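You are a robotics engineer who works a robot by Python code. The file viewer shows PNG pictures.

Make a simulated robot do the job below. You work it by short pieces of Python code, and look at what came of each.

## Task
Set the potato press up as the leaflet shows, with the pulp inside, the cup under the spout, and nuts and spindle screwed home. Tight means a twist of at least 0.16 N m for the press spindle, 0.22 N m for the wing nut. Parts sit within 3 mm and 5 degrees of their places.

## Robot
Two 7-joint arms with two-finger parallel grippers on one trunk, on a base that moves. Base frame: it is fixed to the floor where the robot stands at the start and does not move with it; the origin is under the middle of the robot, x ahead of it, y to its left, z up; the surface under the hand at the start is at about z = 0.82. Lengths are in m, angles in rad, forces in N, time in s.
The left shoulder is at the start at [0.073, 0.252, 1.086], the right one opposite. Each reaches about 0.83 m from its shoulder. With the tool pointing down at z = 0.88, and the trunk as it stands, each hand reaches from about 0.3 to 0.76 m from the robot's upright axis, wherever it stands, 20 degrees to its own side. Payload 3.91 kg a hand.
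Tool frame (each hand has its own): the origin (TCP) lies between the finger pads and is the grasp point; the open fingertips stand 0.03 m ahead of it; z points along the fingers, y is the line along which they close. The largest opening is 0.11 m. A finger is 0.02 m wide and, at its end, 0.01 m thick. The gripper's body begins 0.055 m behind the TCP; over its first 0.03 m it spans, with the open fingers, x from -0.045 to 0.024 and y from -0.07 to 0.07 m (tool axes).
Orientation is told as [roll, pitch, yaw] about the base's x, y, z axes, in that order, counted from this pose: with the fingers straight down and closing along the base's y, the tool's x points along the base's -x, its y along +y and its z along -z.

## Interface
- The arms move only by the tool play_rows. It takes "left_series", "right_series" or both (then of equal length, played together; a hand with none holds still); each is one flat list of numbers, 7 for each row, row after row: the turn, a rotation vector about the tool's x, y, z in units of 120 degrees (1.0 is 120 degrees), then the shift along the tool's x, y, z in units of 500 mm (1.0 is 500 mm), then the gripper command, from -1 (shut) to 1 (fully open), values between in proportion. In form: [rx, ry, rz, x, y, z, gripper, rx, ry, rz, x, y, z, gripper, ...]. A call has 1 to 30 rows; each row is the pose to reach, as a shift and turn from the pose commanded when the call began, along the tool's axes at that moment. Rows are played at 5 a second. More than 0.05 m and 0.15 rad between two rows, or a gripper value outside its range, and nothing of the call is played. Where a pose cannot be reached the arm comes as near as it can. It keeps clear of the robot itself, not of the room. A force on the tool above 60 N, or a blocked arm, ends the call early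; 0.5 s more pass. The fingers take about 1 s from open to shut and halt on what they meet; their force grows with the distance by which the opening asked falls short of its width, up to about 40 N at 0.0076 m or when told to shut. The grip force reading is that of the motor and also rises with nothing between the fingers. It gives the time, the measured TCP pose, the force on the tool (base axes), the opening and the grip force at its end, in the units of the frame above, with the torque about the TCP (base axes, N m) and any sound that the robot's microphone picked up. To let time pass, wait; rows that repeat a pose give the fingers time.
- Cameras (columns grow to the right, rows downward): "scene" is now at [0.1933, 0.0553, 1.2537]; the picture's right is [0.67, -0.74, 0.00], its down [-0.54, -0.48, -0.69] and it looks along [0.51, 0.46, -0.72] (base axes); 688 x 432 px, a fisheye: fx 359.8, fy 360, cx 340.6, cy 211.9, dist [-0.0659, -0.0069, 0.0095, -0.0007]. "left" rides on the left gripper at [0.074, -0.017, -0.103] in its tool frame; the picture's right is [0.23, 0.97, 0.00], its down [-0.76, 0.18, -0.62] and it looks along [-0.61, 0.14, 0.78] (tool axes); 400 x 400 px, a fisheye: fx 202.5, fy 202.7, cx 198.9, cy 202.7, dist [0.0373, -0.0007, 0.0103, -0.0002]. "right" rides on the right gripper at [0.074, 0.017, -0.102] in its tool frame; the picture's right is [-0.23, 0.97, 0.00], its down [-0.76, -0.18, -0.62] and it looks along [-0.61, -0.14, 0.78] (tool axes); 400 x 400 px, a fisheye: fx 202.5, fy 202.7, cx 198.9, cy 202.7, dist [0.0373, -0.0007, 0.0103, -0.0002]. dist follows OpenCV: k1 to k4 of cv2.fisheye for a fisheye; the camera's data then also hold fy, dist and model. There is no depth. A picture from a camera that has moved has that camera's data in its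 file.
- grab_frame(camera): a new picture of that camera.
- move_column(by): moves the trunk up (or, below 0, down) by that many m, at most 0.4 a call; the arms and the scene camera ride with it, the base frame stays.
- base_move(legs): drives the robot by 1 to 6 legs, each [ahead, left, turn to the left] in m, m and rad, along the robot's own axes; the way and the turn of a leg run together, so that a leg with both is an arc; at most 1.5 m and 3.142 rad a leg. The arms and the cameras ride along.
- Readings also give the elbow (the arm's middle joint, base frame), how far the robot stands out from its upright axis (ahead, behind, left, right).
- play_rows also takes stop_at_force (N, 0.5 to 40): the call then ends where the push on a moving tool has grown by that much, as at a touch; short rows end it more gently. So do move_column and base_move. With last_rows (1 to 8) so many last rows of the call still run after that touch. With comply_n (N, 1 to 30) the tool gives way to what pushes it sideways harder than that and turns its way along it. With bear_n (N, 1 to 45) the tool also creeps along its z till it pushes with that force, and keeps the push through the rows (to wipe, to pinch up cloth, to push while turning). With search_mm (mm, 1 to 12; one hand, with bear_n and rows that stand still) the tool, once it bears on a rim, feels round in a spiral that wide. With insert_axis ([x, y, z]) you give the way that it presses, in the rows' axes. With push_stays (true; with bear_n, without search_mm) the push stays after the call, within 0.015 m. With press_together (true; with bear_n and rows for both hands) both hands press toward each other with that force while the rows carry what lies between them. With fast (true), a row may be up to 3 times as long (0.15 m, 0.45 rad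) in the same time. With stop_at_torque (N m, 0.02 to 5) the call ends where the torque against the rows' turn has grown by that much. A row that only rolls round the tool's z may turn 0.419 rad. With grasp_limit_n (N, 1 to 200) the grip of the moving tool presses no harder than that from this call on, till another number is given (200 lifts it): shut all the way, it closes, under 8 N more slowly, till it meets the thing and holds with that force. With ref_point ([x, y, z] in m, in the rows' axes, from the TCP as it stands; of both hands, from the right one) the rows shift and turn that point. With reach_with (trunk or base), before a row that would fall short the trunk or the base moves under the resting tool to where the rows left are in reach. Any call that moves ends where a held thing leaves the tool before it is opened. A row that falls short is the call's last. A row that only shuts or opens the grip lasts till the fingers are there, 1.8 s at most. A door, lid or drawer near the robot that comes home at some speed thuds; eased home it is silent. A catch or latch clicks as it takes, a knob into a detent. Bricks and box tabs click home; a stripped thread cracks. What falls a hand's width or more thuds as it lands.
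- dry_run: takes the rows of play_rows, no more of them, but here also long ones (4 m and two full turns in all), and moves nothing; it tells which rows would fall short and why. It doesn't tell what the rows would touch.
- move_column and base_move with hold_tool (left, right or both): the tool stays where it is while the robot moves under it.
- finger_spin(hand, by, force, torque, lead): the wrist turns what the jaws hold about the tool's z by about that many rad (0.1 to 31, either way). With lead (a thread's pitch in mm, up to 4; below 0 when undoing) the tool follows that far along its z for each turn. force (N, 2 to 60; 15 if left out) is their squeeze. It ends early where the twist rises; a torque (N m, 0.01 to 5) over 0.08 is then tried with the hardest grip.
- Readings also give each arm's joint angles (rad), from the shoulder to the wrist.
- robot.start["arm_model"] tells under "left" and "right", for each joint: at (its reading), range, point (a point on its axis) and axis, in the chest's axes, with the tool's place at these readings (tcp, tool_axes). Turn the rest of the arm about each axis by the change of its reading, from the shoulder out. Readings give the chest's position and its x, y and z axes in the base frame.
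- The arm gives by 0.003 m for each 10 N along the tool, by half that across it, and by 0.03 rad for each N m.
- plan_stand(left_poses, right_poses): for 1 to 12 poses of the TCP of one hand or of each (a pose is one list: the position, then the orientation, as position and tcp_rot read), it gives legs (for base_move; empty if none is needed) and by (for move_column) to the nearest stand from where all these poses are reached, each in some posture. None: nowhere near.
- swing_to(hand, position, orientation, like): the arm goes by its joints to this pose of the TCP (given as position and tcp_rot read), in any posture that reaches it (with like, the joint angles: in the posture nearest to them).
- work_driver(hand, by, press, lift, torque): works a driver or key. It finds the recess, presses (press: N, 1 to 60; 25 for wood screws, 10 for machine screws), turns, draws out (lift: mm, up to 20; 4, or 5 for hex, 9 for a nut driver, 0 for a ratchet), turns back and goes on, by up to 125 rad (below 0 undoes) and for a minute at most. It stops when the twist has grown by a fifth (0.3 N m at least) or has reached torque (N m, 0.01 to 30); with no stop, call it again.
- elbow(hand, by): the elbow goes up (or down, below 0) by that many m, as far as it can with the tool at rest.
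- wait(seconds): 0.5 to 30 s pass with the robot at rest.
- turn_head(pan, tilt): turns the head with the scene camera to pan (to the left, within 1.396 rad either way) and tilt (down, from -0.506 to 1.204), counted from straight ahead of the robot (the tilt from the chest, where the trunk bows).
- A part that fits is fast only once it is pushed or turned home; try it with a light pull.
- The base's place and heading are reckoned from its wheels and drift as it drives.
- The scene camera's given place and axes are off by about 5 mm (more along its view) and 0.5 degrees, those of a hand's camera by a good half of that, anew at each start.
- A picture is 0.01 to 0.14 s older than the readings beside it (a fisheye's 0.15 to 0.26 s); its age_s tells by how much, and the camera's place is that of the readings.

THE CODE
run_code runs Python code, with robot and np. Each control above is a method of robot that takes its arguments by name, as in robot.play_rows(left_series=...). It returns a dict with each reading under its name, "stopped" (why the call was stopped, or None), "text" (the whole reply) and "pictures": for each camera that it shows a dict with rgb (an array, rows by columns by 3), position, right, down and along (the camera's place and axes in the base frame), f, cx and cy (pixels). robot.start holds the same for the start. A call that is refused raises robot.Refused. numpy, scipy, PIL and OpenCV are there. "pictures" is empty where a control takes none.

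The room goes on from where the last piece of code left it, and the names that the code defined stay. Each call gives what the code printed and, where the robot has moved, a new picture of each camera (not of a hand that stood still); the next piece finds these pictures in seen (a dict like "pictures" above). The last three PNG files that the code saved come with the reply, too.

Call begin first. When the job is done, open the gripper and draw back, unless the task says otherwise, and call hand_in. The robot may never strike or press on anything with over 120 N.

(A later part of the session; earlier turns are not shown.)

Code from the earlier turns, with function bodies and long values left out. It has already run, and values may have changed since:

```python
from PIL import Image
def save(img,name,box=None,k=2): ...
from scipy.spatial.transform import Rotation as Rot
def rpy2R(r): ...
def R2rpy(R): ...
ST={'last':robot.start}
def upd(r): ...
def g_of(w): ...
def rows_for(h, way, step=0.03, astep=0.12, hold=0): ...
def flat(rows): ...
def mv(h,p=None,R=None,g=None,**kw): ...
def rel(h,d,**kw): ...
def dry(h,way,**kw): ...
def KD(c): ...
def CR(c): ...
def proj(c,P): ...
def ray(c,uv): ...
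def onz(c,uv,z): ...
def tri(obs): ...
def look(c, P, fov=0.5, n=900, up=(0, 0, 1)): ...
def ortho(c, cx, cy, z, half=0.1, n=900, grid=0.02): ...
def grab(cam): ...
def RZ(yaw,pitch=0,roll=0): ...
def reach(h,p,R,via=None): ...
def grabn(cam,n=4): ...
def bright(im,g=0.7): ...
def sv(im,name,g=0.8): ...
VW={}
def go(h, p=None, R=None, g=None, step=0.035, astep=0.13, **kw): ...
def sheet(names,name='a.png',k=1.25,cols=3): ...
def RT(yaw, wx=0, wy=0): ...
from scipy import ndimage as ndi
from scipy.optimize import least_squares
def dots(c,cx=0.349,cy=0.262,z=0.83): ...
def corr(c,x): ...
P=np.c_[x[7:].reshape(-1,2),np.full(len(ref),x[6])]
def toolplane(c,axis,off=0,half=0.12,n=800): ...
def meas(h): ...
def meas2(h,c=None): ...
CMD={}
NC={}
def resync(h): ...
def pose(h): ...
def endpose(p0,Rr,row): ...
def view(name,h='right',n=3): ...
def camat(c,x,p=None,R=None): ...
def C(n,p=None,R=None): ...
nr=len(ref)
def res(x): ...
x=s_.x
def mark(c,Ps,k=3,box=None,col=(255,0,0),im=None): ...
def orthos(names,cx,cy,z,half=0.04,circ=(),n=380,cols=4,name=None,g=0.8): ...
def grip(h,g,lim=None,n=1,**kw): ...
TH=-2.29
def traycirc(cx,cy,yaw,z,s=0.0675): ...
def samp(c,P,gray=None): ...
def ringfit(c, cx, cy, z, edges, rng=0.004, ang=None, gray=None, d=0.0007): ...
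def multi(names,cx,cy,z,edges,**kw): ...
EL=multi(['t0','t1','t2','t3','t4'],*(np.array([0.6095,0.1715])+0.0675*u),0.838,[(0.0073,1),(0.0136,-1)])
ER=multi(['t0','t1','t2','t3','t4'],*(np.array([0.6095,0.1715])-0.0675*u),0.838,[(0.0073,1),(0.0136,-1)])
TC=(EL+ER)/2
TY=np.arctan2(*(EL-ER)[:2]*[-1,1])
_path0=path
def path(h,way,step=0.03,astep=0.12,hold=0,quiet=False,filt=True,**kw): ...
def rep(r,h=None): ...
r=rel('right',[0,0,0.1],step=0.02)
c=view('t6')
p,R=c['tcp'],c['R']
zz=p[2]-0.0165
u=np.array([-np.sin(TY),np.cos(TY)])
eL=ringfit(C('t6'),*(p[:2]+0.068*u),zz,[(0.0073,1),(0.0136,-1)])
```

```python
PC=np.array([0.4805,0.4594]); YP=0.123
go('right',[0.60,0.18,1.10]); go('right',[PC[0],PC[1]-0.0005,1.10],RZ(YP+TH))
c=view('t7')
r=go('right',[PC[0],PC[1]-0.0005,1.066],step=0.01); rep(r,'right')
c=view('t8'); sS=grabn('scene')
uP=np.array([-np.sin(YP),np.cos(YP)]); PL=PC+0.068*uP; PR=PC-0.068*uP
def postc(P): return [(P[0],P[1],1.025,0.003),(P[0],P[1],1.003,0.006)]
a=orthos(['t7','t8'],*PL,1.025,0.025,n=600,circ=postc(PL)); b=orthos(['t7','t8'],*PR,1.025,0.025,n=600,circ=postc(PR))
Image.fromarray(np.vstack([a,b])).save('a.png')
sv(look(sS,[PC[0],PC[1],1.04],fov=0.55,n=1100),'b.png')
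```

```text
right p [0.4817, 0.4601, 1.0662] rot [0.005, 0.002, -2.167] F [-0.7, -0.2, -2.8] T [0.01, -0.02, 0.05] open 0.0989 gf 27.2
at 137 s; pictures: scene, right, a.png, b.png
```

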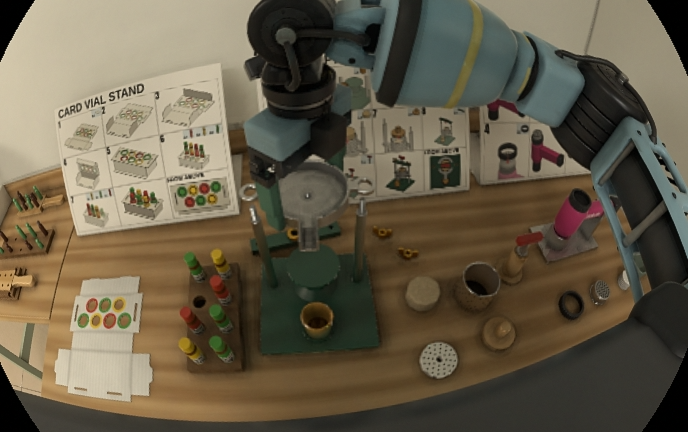

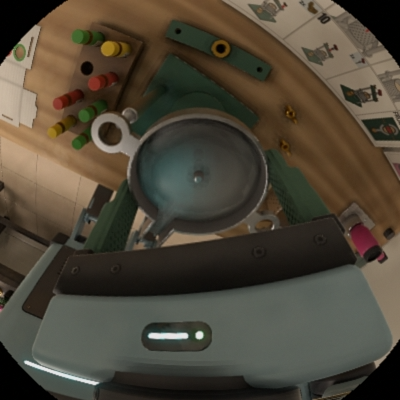

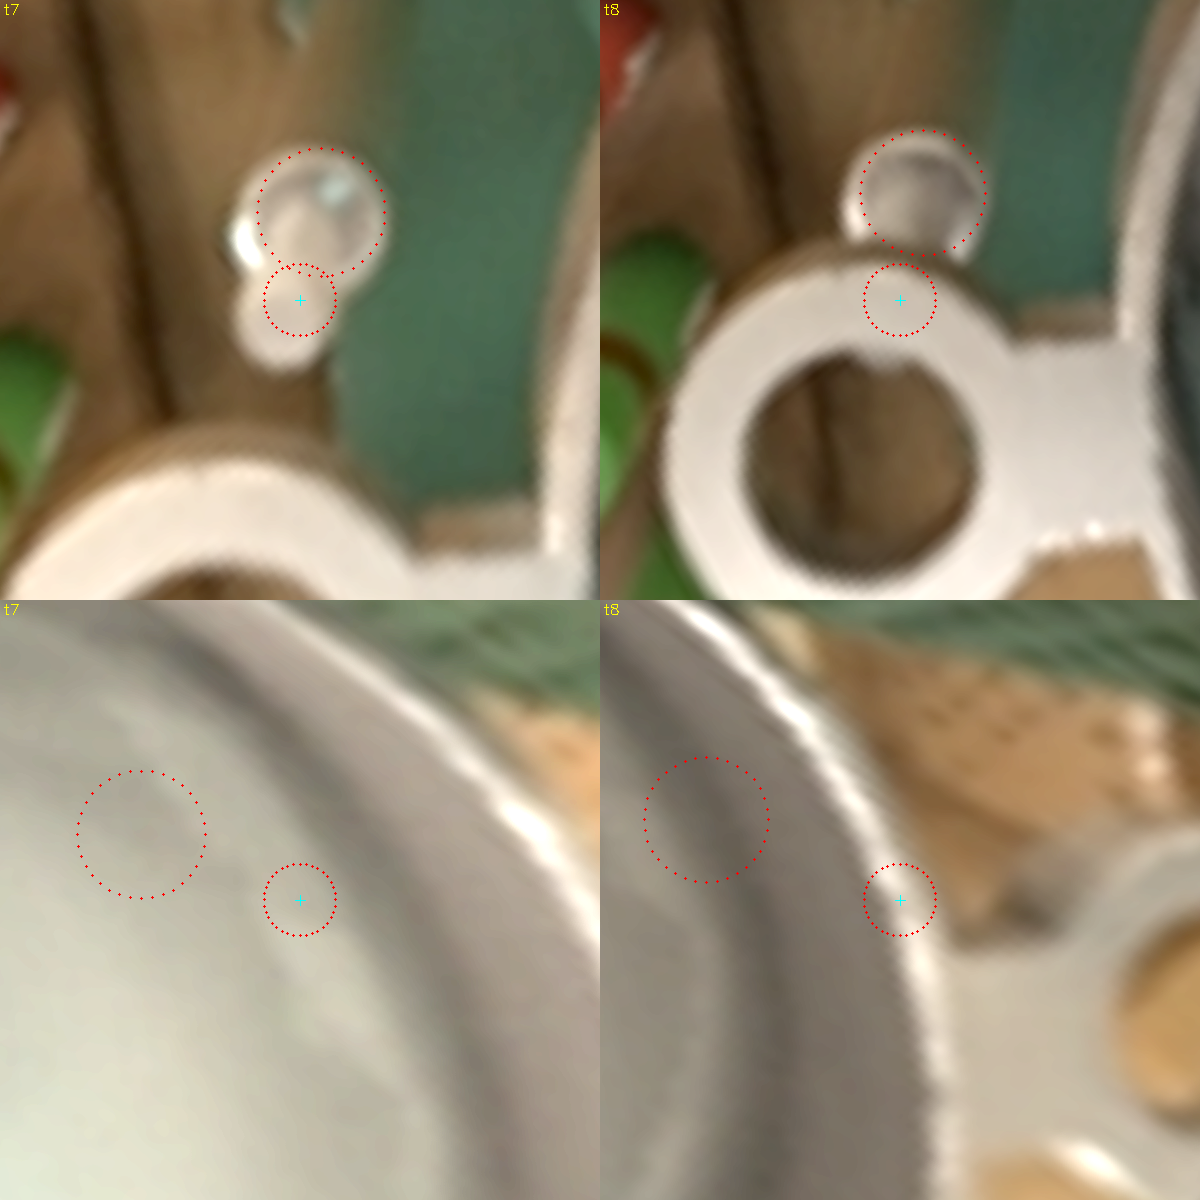

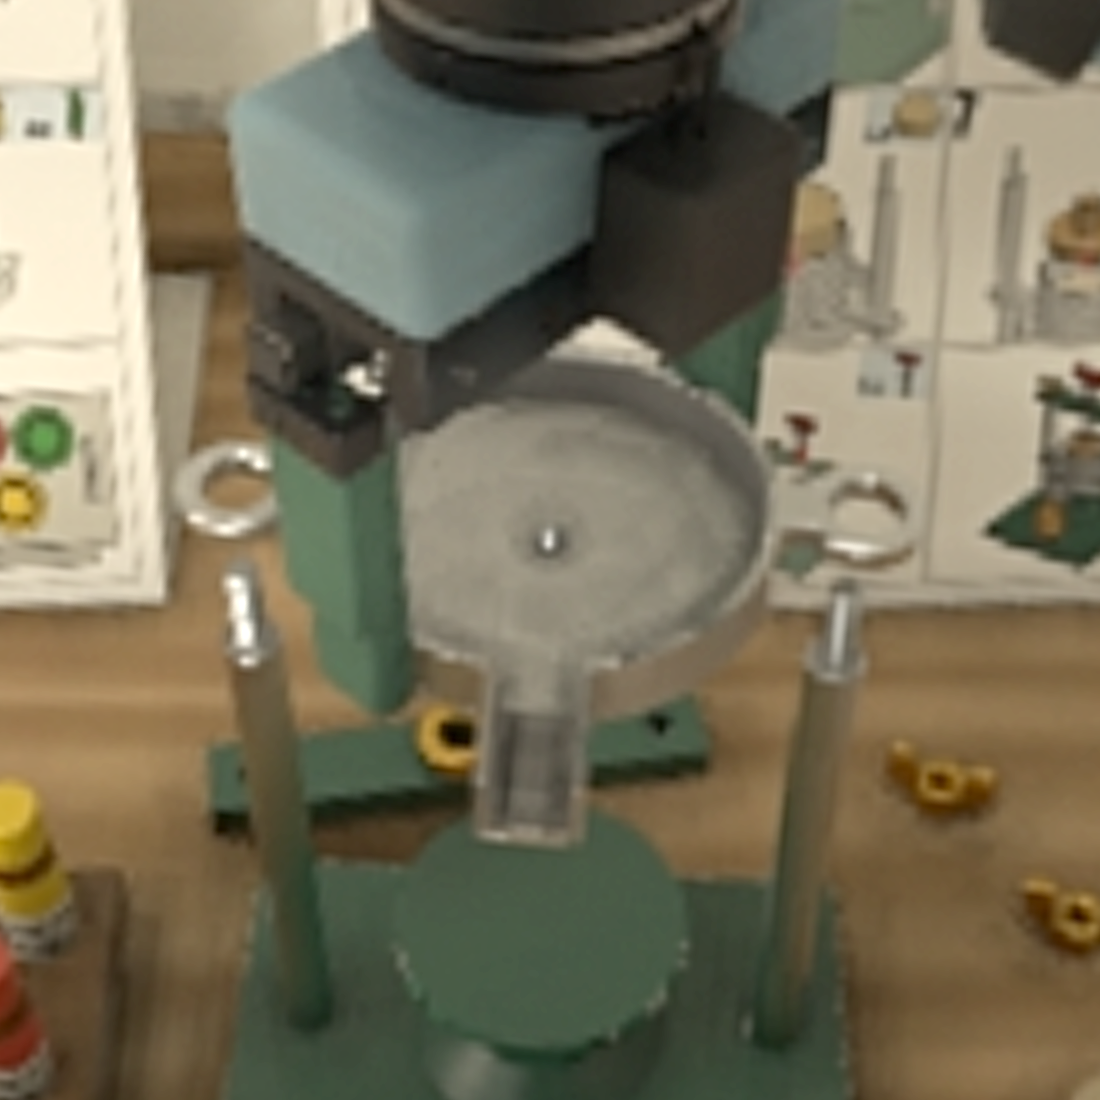

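```python
rel('right',[-0.0005,0.0004,0],quiet=True)
pc=pose('right')[0]
r=mv('right',[pc[0],pc[1],1.034],step=0.004,stop_at_force=3)
c=view('t9'); sS=grabn('scene'); p=c['tcp']; zz=p[2]-0.015
a=orthos(['t9'],*PL,zz,0.02,n=600); b=orthos(['t9'],*PR,zz,0.02,n=600)
Image.fromarray(np.hstack([a,b])).save('a.png')
sv(look(sS,[PC[0],PC[1],1.02],fov=0.45,n=1100),'b.png')
```

```text
right p [0.4807, 0.4599, 1.0341] rot [0.005, 0.002, -2.167] F [0.9, 0.3, -2.5] T [0.01, -0.04, 0.0] open 0.0989 gf 26.5
  cmd [0.4802 0.4595 1.0339] [ 2.000e-03  1.000e-03 -2.167e+00]
at 140 s; pictures: scene, right, a.png, b.png
```

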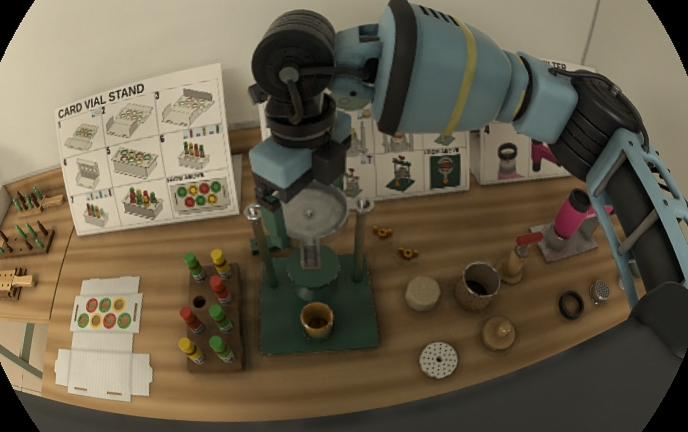

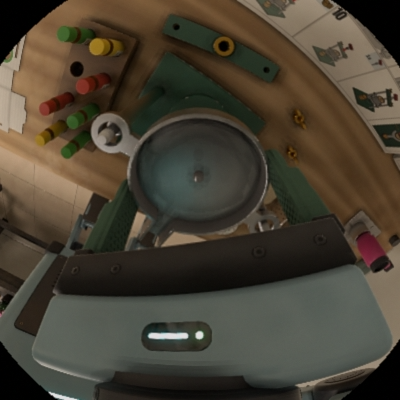

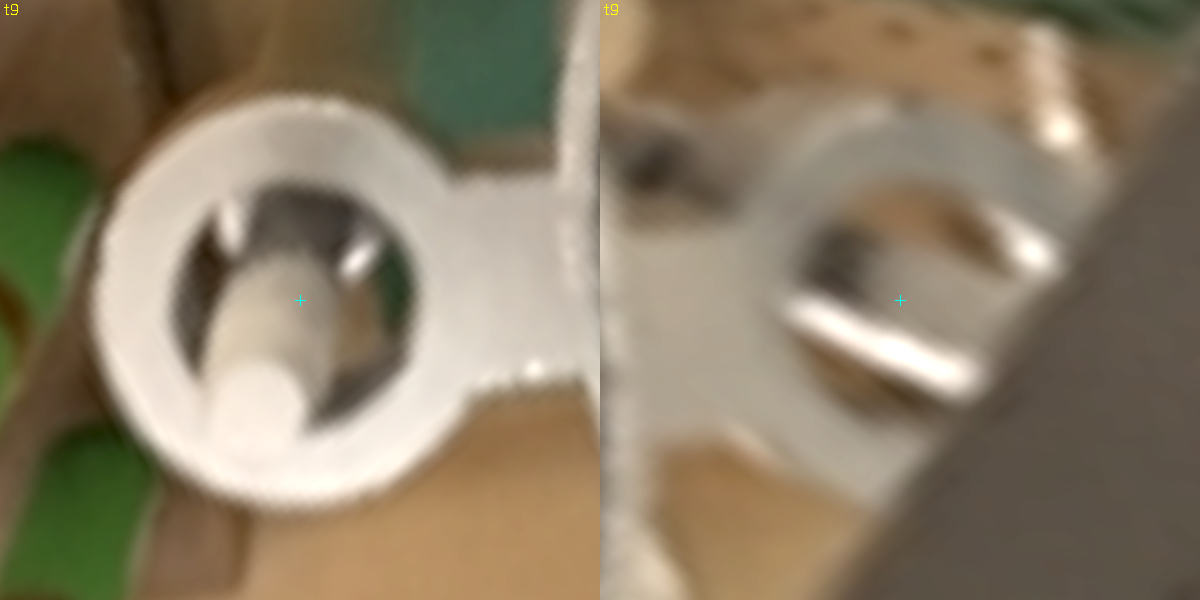

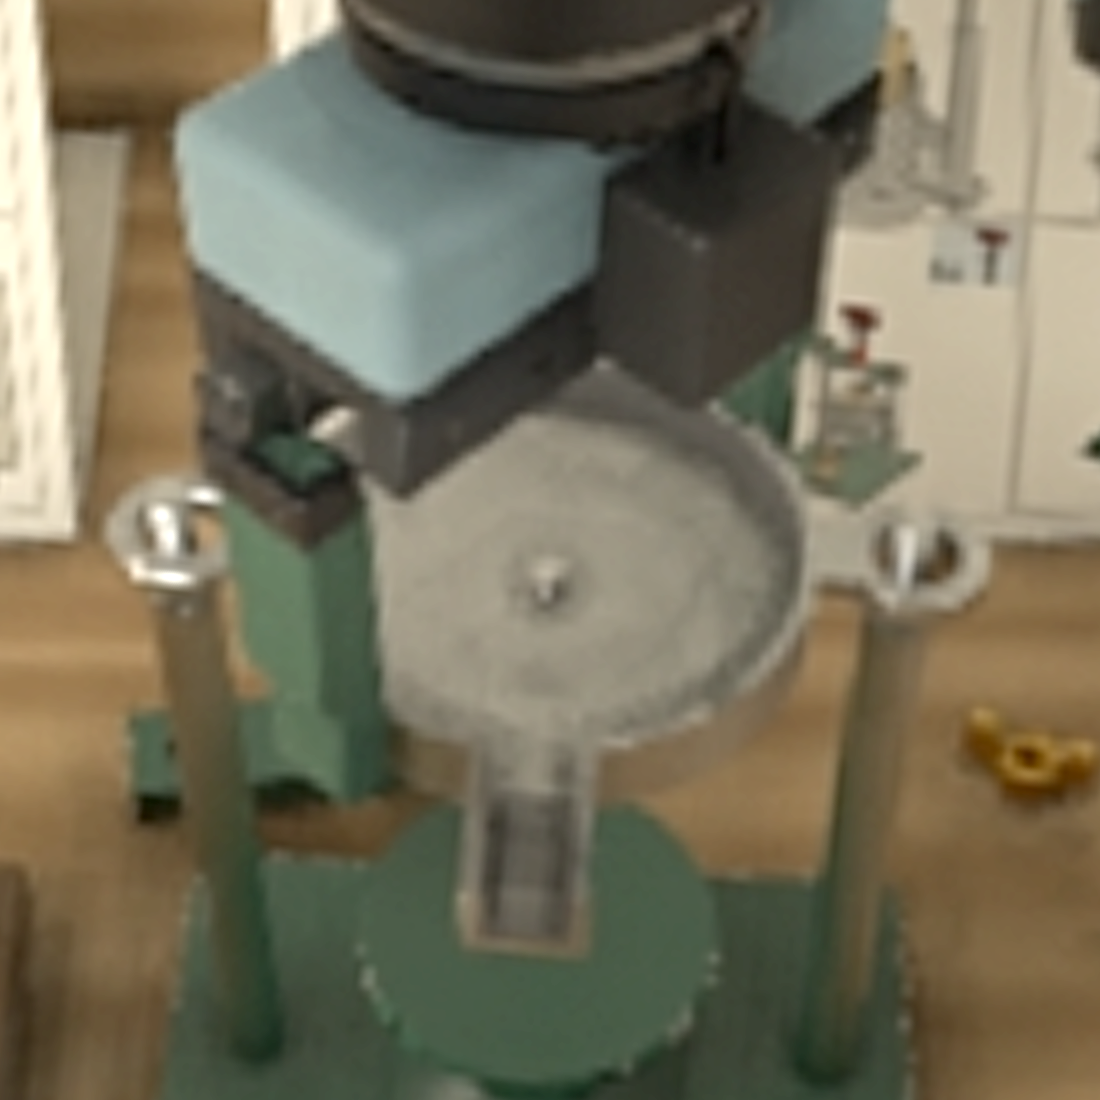

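```python
pc,Rc=pose('right')
mv('right',pc+[-0.0007,0.0009,0],Rot.from_euler('z',0.008).as_matrix()@Rc,filt=False)
pc=pose('right')[0]
r=mv('right',[pc[0],pc[1],1.0],step=0.003,stop_at_force=4)
c=view('t10'); sS=grabn('scene'); p=c['tcp']; zz=p[2]-0.015; rep(ST['last'],'right')
a=orthos(['t10'],*PL,zz,0.02,n=600); b=orthos(['t10'],*PR,zz,0.02,n=600)
Image.fromarray(np.hstack([a,b])).save('a.png')
sv(look(sS,[PC[0],PC[1],1.0],fov=0.45,n=900),'b.png')
```

```text
right p [0.4792, 0.4591, 1.0333] rot [0.005, 0.001, -2.159] F [-0.2, 0.3, -3.2] T [0.0, -0.02, 0.0] open 0.0989 gf 26.9
  cmd [0.4795 0.4604 1.0339] [ 2.000e-03  1.000e-03 -2.159e+00]
right p [0.4791, 0.4602, 0.9985] rot [0.005, 0.001, -2.159] F [-0.2, 0.1, -2.7] T [0.02, -0.05, 0.0] open 0.0989 gf 27.5
  cmd [0.4794 0.4603 0.9997] [ 3.000e-03  1.000e-03 -2.159e+00]
right p [0.4791, 0.4602, 0.999] rot [0.005, 0.001, -2.159] F [-0.4, 0.0, -3.0] T [-0.02, -0.01, 0.02] open 0.0989 gf 26.8
at 144 s; pictures: scene, right, a.png, b.png
```

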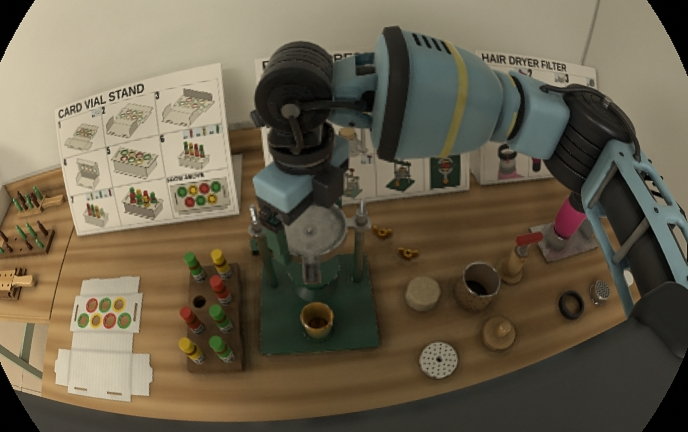

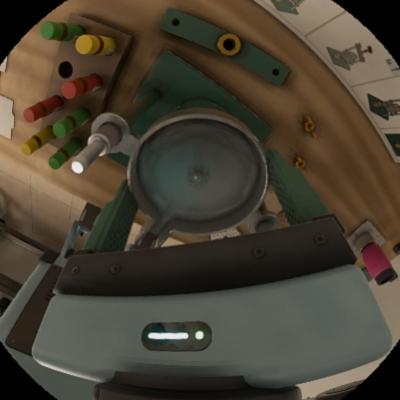

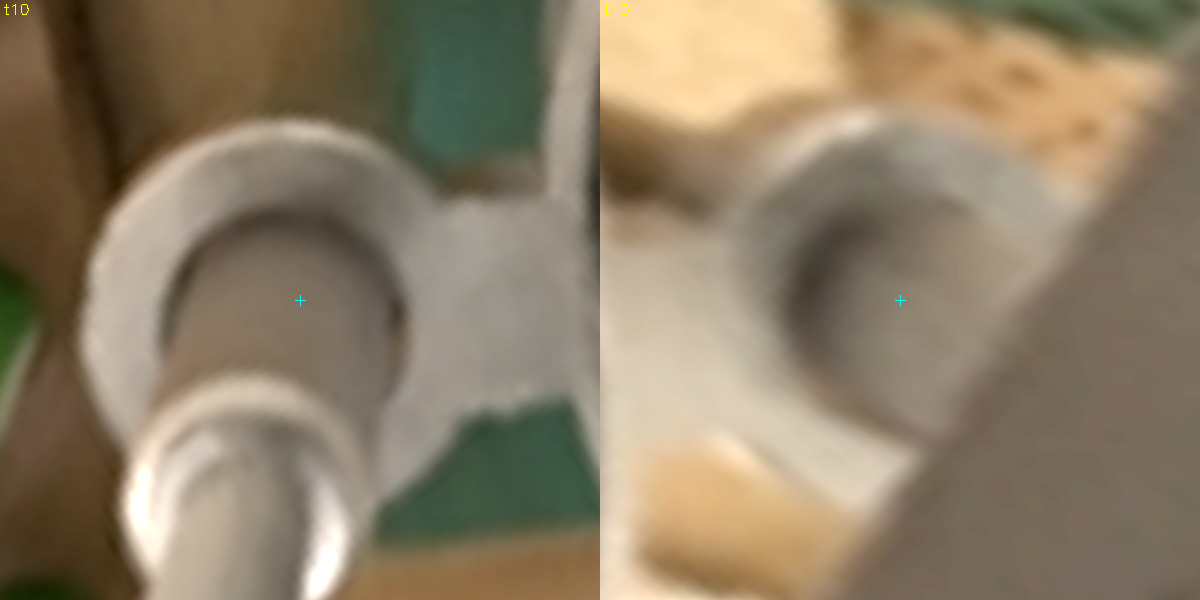

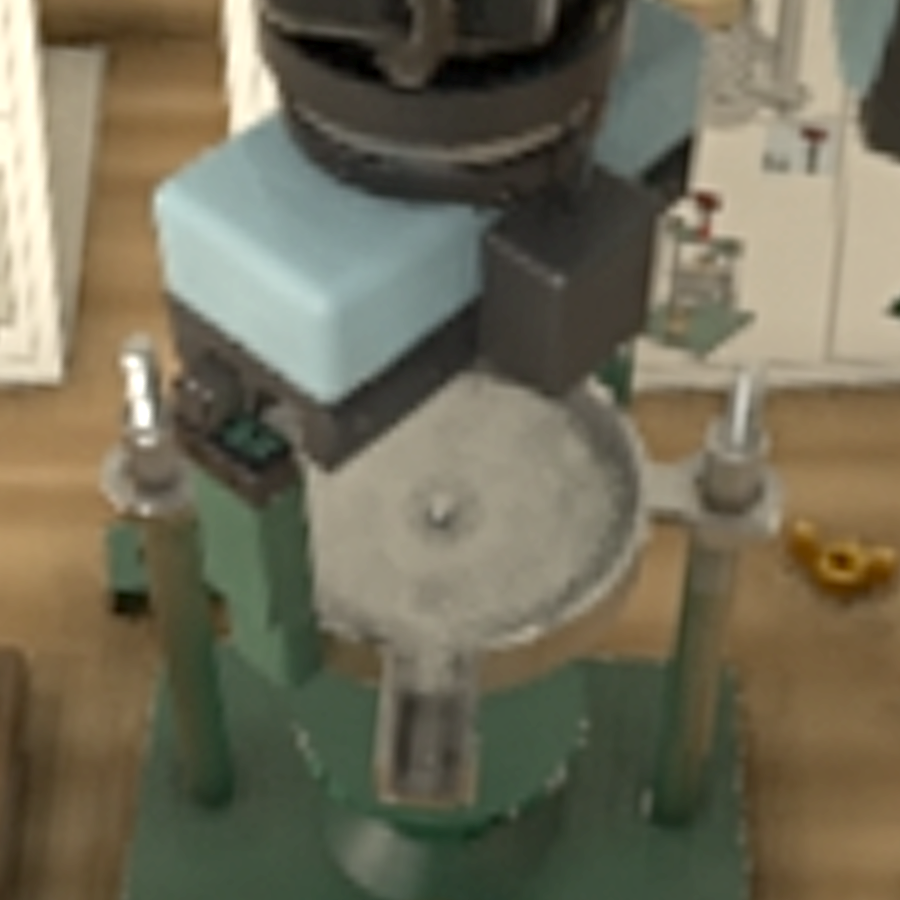

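```python
pc=pose('right')[0]
r=mv('right',[pc[0],pc[1],0.94],step=0.005,stop_at_force=4)
if not r['stopped']:
    pc=pose('right')[0]
    r=mv('right',[pc[0],pc[1],0.91],step=0.0015,stop_at_force=4)
c=view('t11'); rep(ST['last'],'right')
save(bright(c['rgb']),'a.png',k=2.5)
```

```text
right p [0.4794, 0.461, 0.9391] rot [0.005, 0.001, -2.159] F [-0.5, 0.8, -2.7] T [0.02, -0.05, 0.02] open 0.0989 gf 26.8
  cmd [0.4794 0.4603 0.9399] [ 3.000e-03  1.000e-03 -2.159e+00]
right p [0.4796, 0.4607, 0.9235] rot [0.003, 0.001, -2.159] F [-0.2, -0.5, -2.1] T [0.07, -0.01, 0.0] open 0.0989 gf 27.2
  t 149.9 {'stopped': "stopped in row 14 (right hand): the force on the tool changed by as much as was asked; the commanded pose now lies on the row's line, as far along as the tool got"}
  cmd [0.4794 0.4603 0.9236] [ 3.000e-03  1.000e-03 -2.159e+00]
right p [0.4797, 0.4606, 0.9235] rot [0.005, 0.001, -2.159] F [0.1, 0.4, -2.3] T [0.01, -0.01, -0.01] open 0.0989 gf 27.5
at 150 s; pictures: scene, right, a.png
```

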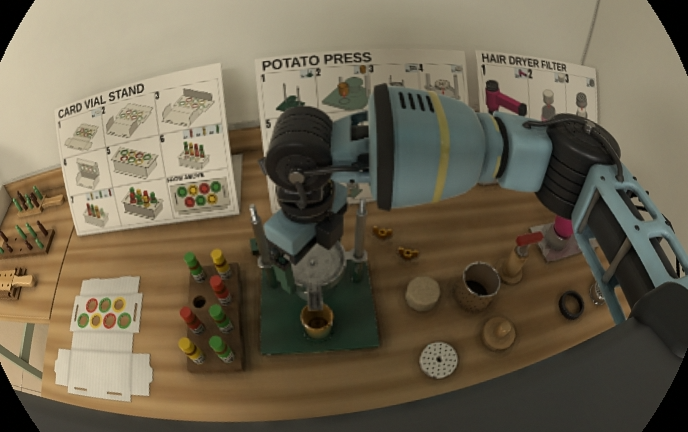

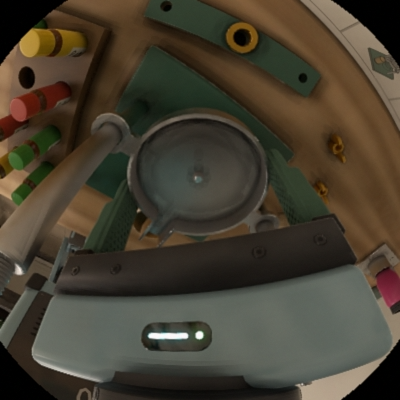

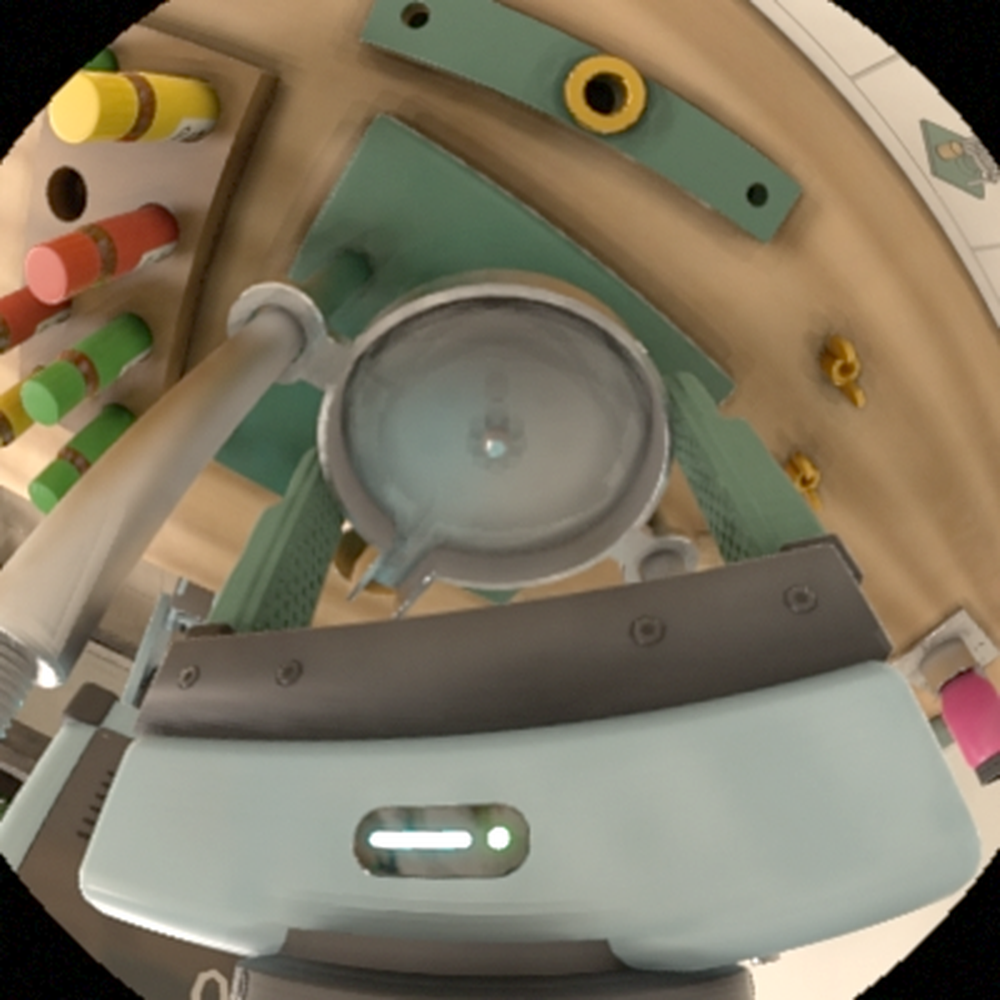

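```python
r=rel('right',[0,0,-0.001],filt=False,hold=2)
r=grip('right',1.0,n=2)
c=view('t12')
go('right',pose('right')[0]+[0,0,0.04],step=0.01); view('t13')
go('right',pose('right')[0]+[0,0,0.05],step=0.02); view('t14')
go('right',[PC[0],PC[1],1.09],step=0.02); view('t15')
orthos(['t12','t13','t14','t15'],PC[0],PC[1],0.896,0.06,n=600,cols=2,name='a.png');
```

```text
right p [0.4798, 0.4606, 0.9235] rot [0.003, 0.001, -2.159] F [0.4, -0.5, -1.9] T [-0.02, 0.06, 0.02] open 0.0989 gf 27.0
  cmd [0.4794 0.4603 0.9226] [ 3.000e-03  1.000e-03 -2.159e+00]
right p [0.4792, 0.4605, 0.9223] rot [0.001, 0.0, -2.16] F [-0.3, 0.4, 0.2] T [-0.03, 0.03, 0.02] open 0.1099 gf 0.2
  cmd [0.4794 0.4603 0.9226] [ 3.000e-03  1.000e-03 -2.159e+00]
at 157 s; pictures: scene, right, a.png
```

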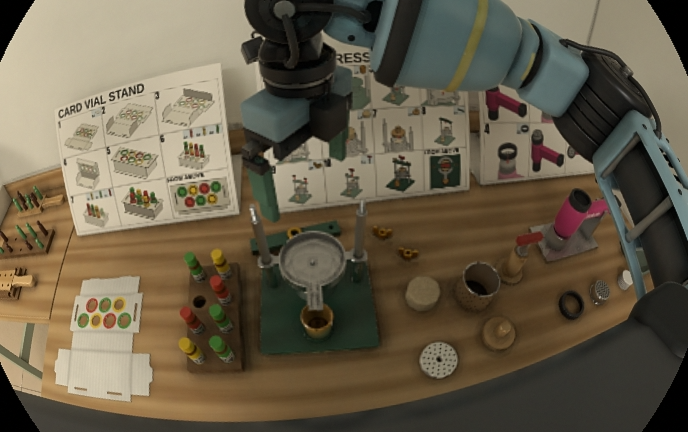

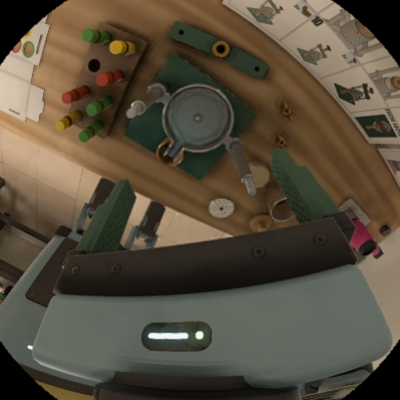

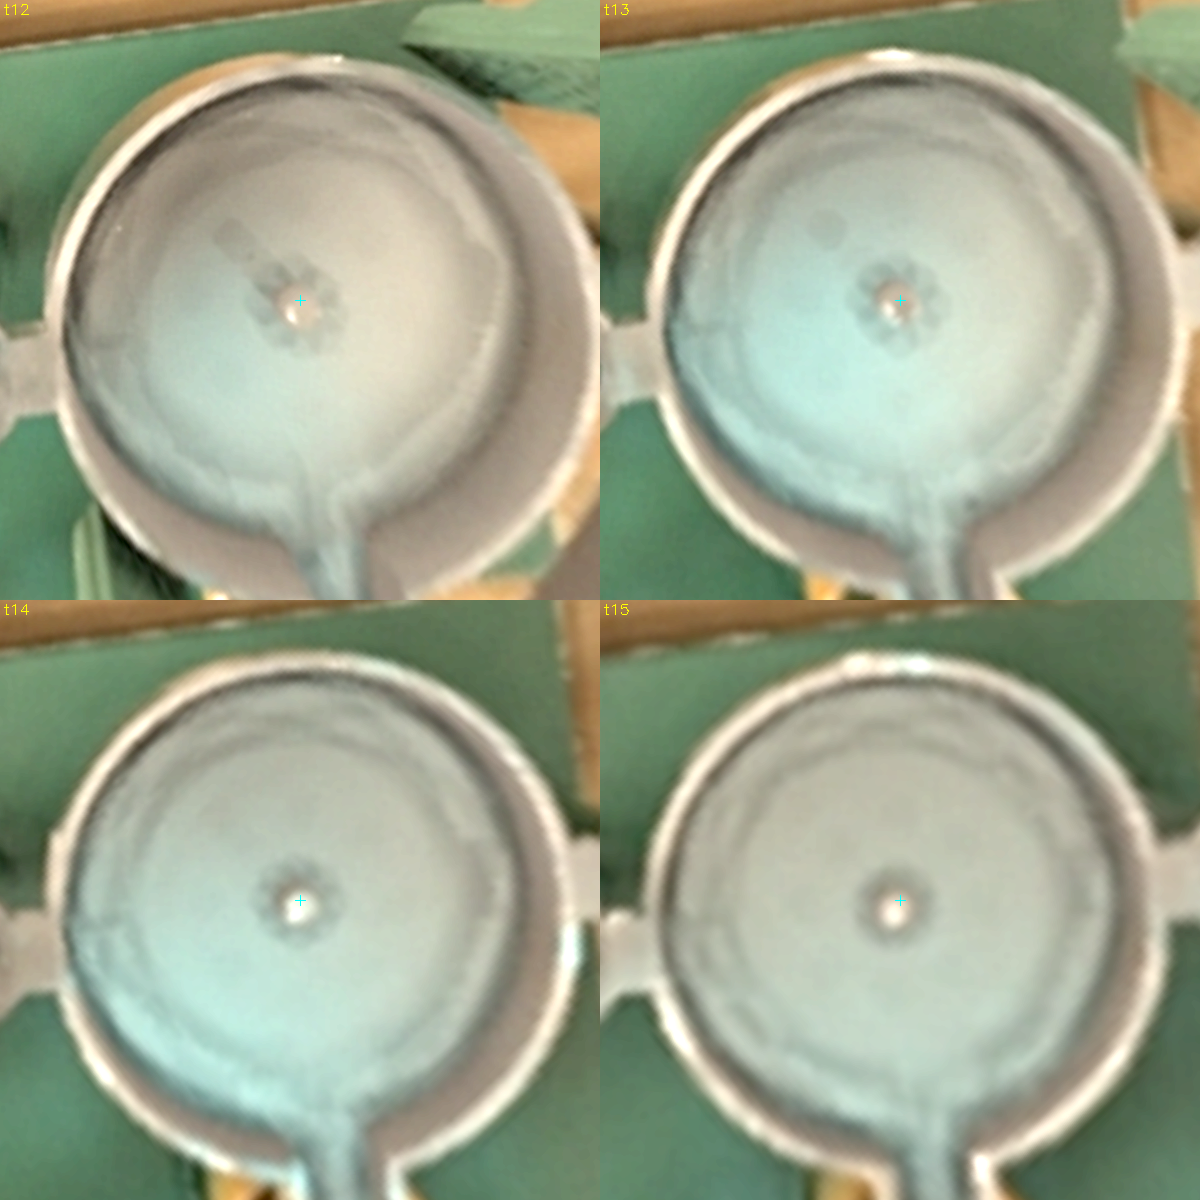

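```python
PC=np.array([0.4797,0.4602]); YP=0.129; RW=RZ(YP+TH)
go('right',[0.38,0.27,1.09],RW,g=g_of(0.078)); go('right',[0.349,0.2625,0.95])
r=go('right',[0.349,0.2625,0.89]); c=view('d0'); rep(r,'right')
d,cc=dots(C('d0'),z=0.828); print(len(d),d.mean(0),c['tcp'],c['cmd'][0])
d,cc=dots(C('d0',*c['cmd']),z=0.828); print(len(d),d.mean(0)); DC=d.mean(0)
print('radii',np.sort(np.linalg.norm(d-d.mean(0),axis=1))[-16:].mean(), np.sort(np.linalg.norm(P[:,:2]-P[:,:2].mean(0),axis=1))[-16:].mean())
orthos(['d0'],DC[0],DC[1],0.828,0.04,n=700,circ=[(DC[0],DC[1],0.828,0.03),(DC[0],DC[1],0.828,0.005)],name='a.png');
```

```text
right p [0.3474, 0.2631, 0.8894] rot [0.001, -0.002, -2.16] F [-0.2, -0.1, -0.2] T [0.01, -0.03, -0.02] open 0.0781 gf 0.0
36 [0.34927341 0.26298756 0.828     ] [0.34856759 0.26261486 0.88958158] [0.34880651 0.26255294 0.88984491]
36 [0.34935098 0.26285191 0.828     ]
radii 0.02515296557634743 0.024822056063422446
at 162 s; pictures: scene, right, a.png
```

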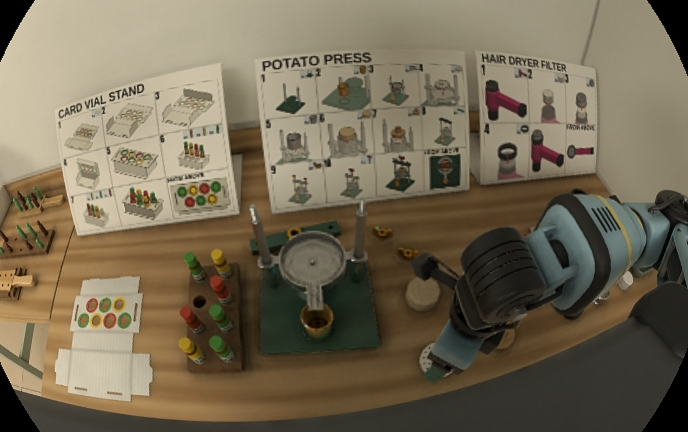

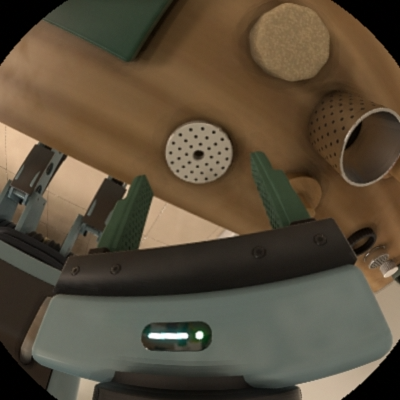

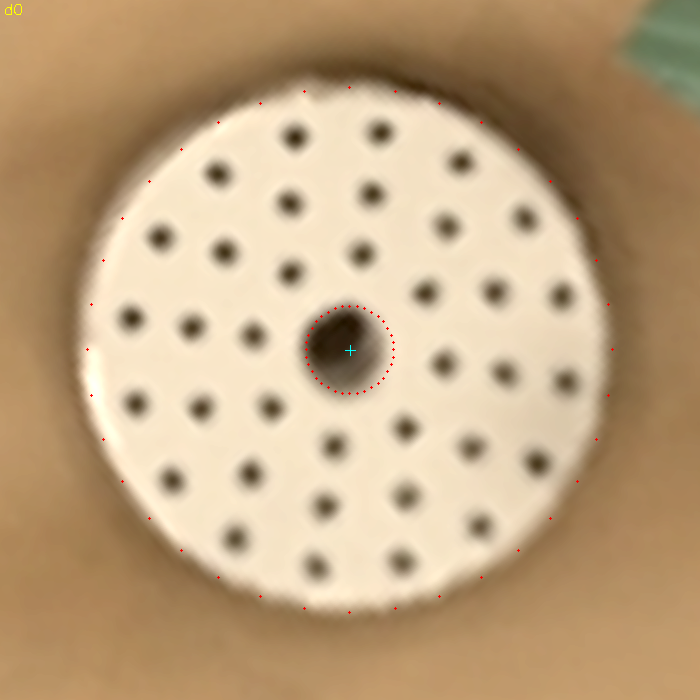

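```python
mv('right',[0.3492,0.2627,0.858],step=0.008,quiet=True)
pc=pose('right')[0]
r=mv('right',[pc[0],pc[1],0.845],step=0.001,stop_at_force=2)
r=rel('right',[0,0,0.0008],filt=False)
zpick=pose('right')[0][2]
r=grip('right',-1,20,n=3)
r=rel('right',[0,0,0.02],step=0.004)
r=rel('right',[0,0,0.06],step=0.02)
c=view('d1'); p=c['tcp']
for dz in (-0.022,-0.023,-0.024):
    d,cc=dots(C('d1'),p[0],p[1],p[2]+dz); print(dz,len(d),(d.mean(0)-p).round(4),np.sort(np.linalg.norm(d-d.mean(0),axis=1))[-16:].mean())
save(bright(c['rgb']),'a.png',(100,80,300,280),k=4)
```

```text
right p [0.3498, 0.2638, 0.8502] rot [0.001, 0.0, -2.16] F [-0.5, 0.2, 0.4] T [0.0, 0.02, 0.04] open 0.0781 gf 0.1
  t 165.9 {'stopped': "stopped in row 11 (right hand): the force on the tool changed by as much as was asked; the commanded pose now lies on the row's line, as far along as the tool got"}
  cmd [0.3488 0.2626 0.8498] [ 1.00e-03 -0.00e+00 -2.16e+00]
right p [0.3506, 0.263, 0.8509] rot [-0.001, 0.0, -2.16] F [0.0, 0.0, -0.1] T [0.03, 0.02, 0.0] open 0.0781 gf 0.1
  cmd [0.3488 0.2626 0.8506] [ 1.00e-03 -0.00e+00 -2.16e+00]
right p [0.3506, 0.263, 0.8509] rot [-0.001, 0.0, -2.16] F [-0.2, -0.1, 0.0] T [0.03, -0.02, 0.01] open 0.0574 gf 19.9
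  cmd [0.3488 0.2626 0.8506] [ 1.00e-03 -0.00e+00 -2.16e+00]
right p [0.3483, 0.2637, 0.8696] rot [-0.001, 0.0, -2.16] F [-0.2, -0.3, 0.0] T [-0.01, 0.02, 0.03] open 0.0574 gf 19.2
  cmd [0.3487 0.2626 0.8706] [ 1.00e-03  0.00e+00 -2.16e+00]
right p [0.3491, 0.2639, 0.9303] rot [-0.001, 0.0, -2.16] F [0.2, -0.4, 0.1] T [0.01, -0.01, -0.01] open 0.0574 gf 19.7
  cmd [0.3489 0.2627 0.9305] [ 0.    0.   -2.16]
Traceback (most recent call last):
  File "code38", line 12, in <module>
    d,cc=dots(C('d1'),p[0],p[1],p[2]+dz); print(dz,len(d),(d.mean(0)-p).round(4),np.sort(np.linalg.norm(d-d.mean(0),axis=1))[-16:].mean())
         ~~~~^^^^^^^^^^^^^^^^^^^^^^^^^^^
  File "code16", line 15, in dots
    i,j=q; di=(lg[i-1,j]-lg[i+1,j])/(2*(lg[i-1,j]-2*lg[i,j]+lg[i+1,j])); dj=(lg[i,j-1]-lg[i,j+1])/(2*(lg[i,j-1]-2*lg[i,j]+lg[i,j+1]))
                         ~~^^^^^^^
IndexError: index 400 is out of bounds for axis 0 with size 400
at 172 s; pictures: scene, right
```

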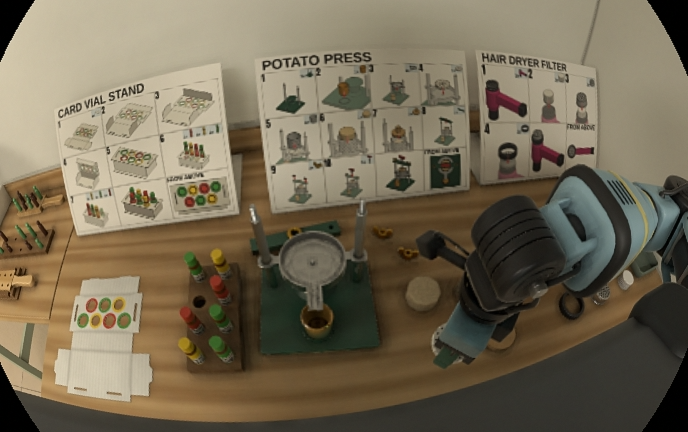

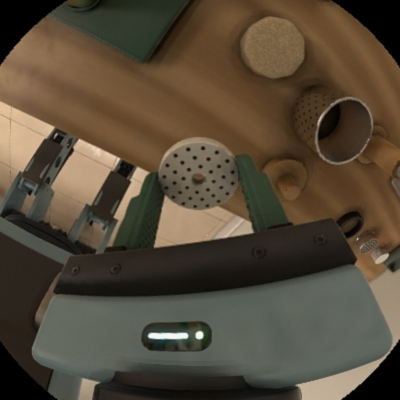

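```python
DM=x[7:7+2*nr].reshape(-1,2); DM=np.c_[DM-DM.mean(0),np.zeros(nr)]
def discfit(c,cen,yaw=0,it=3):
    g=ndi.gaussian_laplace(c['rgb'].astype(float).mean(2),1.2)
    def model(v): return DM@Rot.from_rotvec(v[3:]).as_matrix().T+v[:3]
    v=np.r_[cen,0,0,yaw]
    for k in range(it):
        uv=proj(c,model(v)); ob=[]
        o=np.linspace(-2.5,2.5,26); U,V=np.meshgrid(o,o)
        for q in uv:
            s=ndi.map_coordinates(g,[q[1]+V,q[0]+U],order=3,prefilter=True); i=np.unravel_index(s.argmax(),s.shape); ob.append([q[0]+U[i],q[1]+V[i]])
        ob=np.array(ob); s_=least_squares(lambda v:(proj(c,model(v))-ob).ravel(),v,x_scale=[1e-3]*3+[0.03]*3,loss='soft_l1',f_scale=0.4); v=s_.x
    return v,s_.fun.std()
c=VW['d1']; p=c['tcp']
v,e=discfit(C('d1'),p+[0,0,-0.0225]); print((v[:3]-p).round(4),v[3:].round(3),e); DOFF=v[:3]-p
orthos(['d1'],p[0],p[1],v[2],0.04,n=700,circ=[(v[0],v[1],v[2],0.03),(v[0],v[1],v[2],0.005)],name='a.png');
```

```text
[ 0.0002  0.0001 -0.0222] [-0.004  0.005  0.002] 0.10912320423381344
at 172 s; pictures: a.png
```

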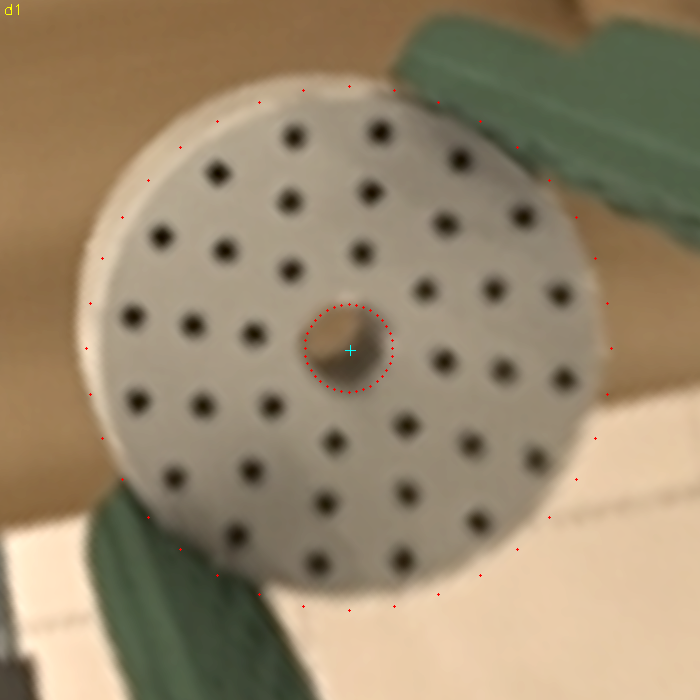

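```python
go('right',[0.37,0.27,1.09]); go('right',[PC[0],PC[1],1.09]); go('right',[PC[0],PC[1],1.0],step=0.02); c=view('d2')
def traycen(nm,z=0.909):
    c=VW[nm]; b=ringfit(C(nm,*c['cmd']),PC[0],PC[1],z,[(0.0503,-1),(0.0470,1)],rng=0.003); return b
print(traycen('t13'),traycen('t14'),traycen('t15'),traycen('d2'))
r=go('right',[PC[0],PC[1],0.955],step=0.01); c=view('d3'); rep(r,'right'); b=traycen('d3'); print(b,pose('right')[0])
orthos([C('d2',*VW['d2']['cmd']),C('d3',*VW['d3']['cmd'])],PC[0],PC[1],0.909,0.06,n=700,circ=[(b[0],b[1],0.909,0.0503),(b[0],b[1],0.909,0.047)],name='a.png');
```

```text
[0.48045 0.45995 0.909  ] [0.480825 0.45995  0.909   ] [0.479575 0.460825 0.909   ] [0.479825 0.461075 0.909   ]
right p [0.4784, 0.4625, 0.9546] rot [0.001, 0.0, -2.16] F [-0.5, -0.4, -0.5] T [0.01, -0.01, 0.03] open 0.0574 gf 19.1
[0.4797  0.45945 0.909  ] [0.47959796 0.46043865 0.95482111]
at 179 s; pictures: scene, right, a.png
```

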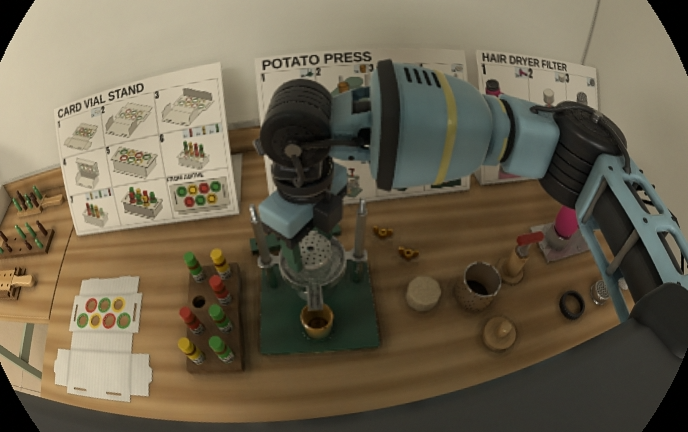

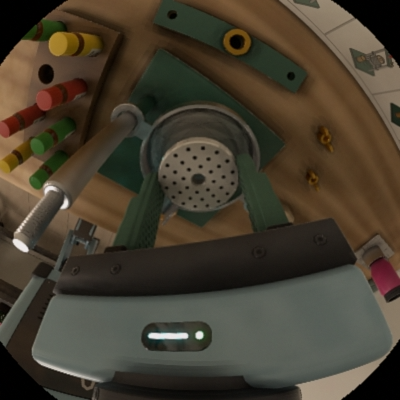

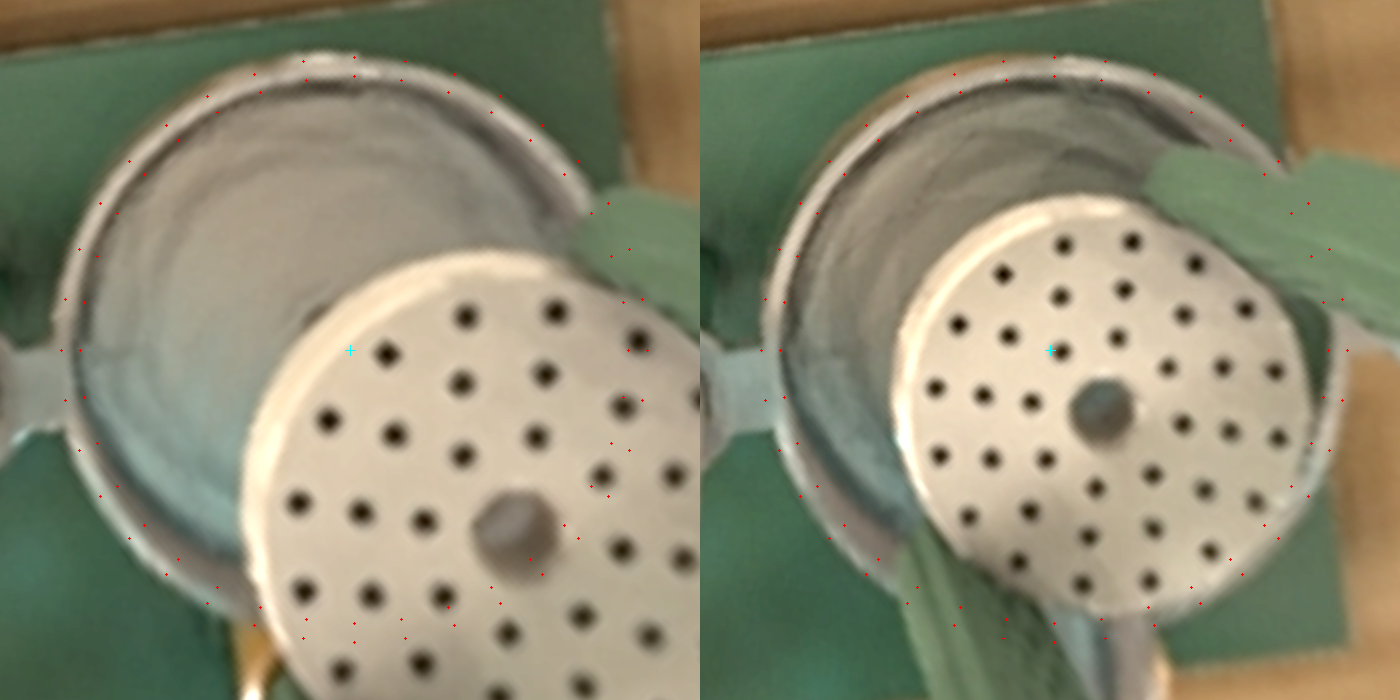

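```python
mv('right',[0.4797,0.4600,0.940],step=0.005,quiet=True,stop_at_force=2)
pc=pose('right')[0]
r=mv('right',[pc[0],pc[1],0.919],step=0.001,stop_at_force=2.5)
c=view('d4'); p=c['tcp']; print(traycen('d4'),pose('right')[0])
v,e=discfit(C('d4'),p+DOFF); print((v[:3]-p).round(4),v[3:].round(3),e)
orthos(['d4'],p[0],p[1],v[2],0.06,n=900,name='a.png');
```

```text
right p [0.4796, 0.46, 0.9289] rot [-0.001, 0.0, -2.16] F [0.6, 0.2, -0.3] T [0.0, 0.0, -0.03] open 0.0574 gf 19.2
  t 182.9 {'stopped': "stopped in row 12 (right hand): the force on the tool changed by as much as was asked; the commanded pose now lies on the row's line, as far along as the tool got"}
  cmd [0.4799 0.46   0.9291] [ 1.00e-03  0.00e+00 -2.16e+00]
[0.479575 0.46045  0.909   ] [0.47986111 0.45995013 0.92913696]
[ 0.0002  0.0002 -0.0221] [0.    0.001 0.002] 0.09898210348337802
at 183 s; pictures: scene, right, a.png
```

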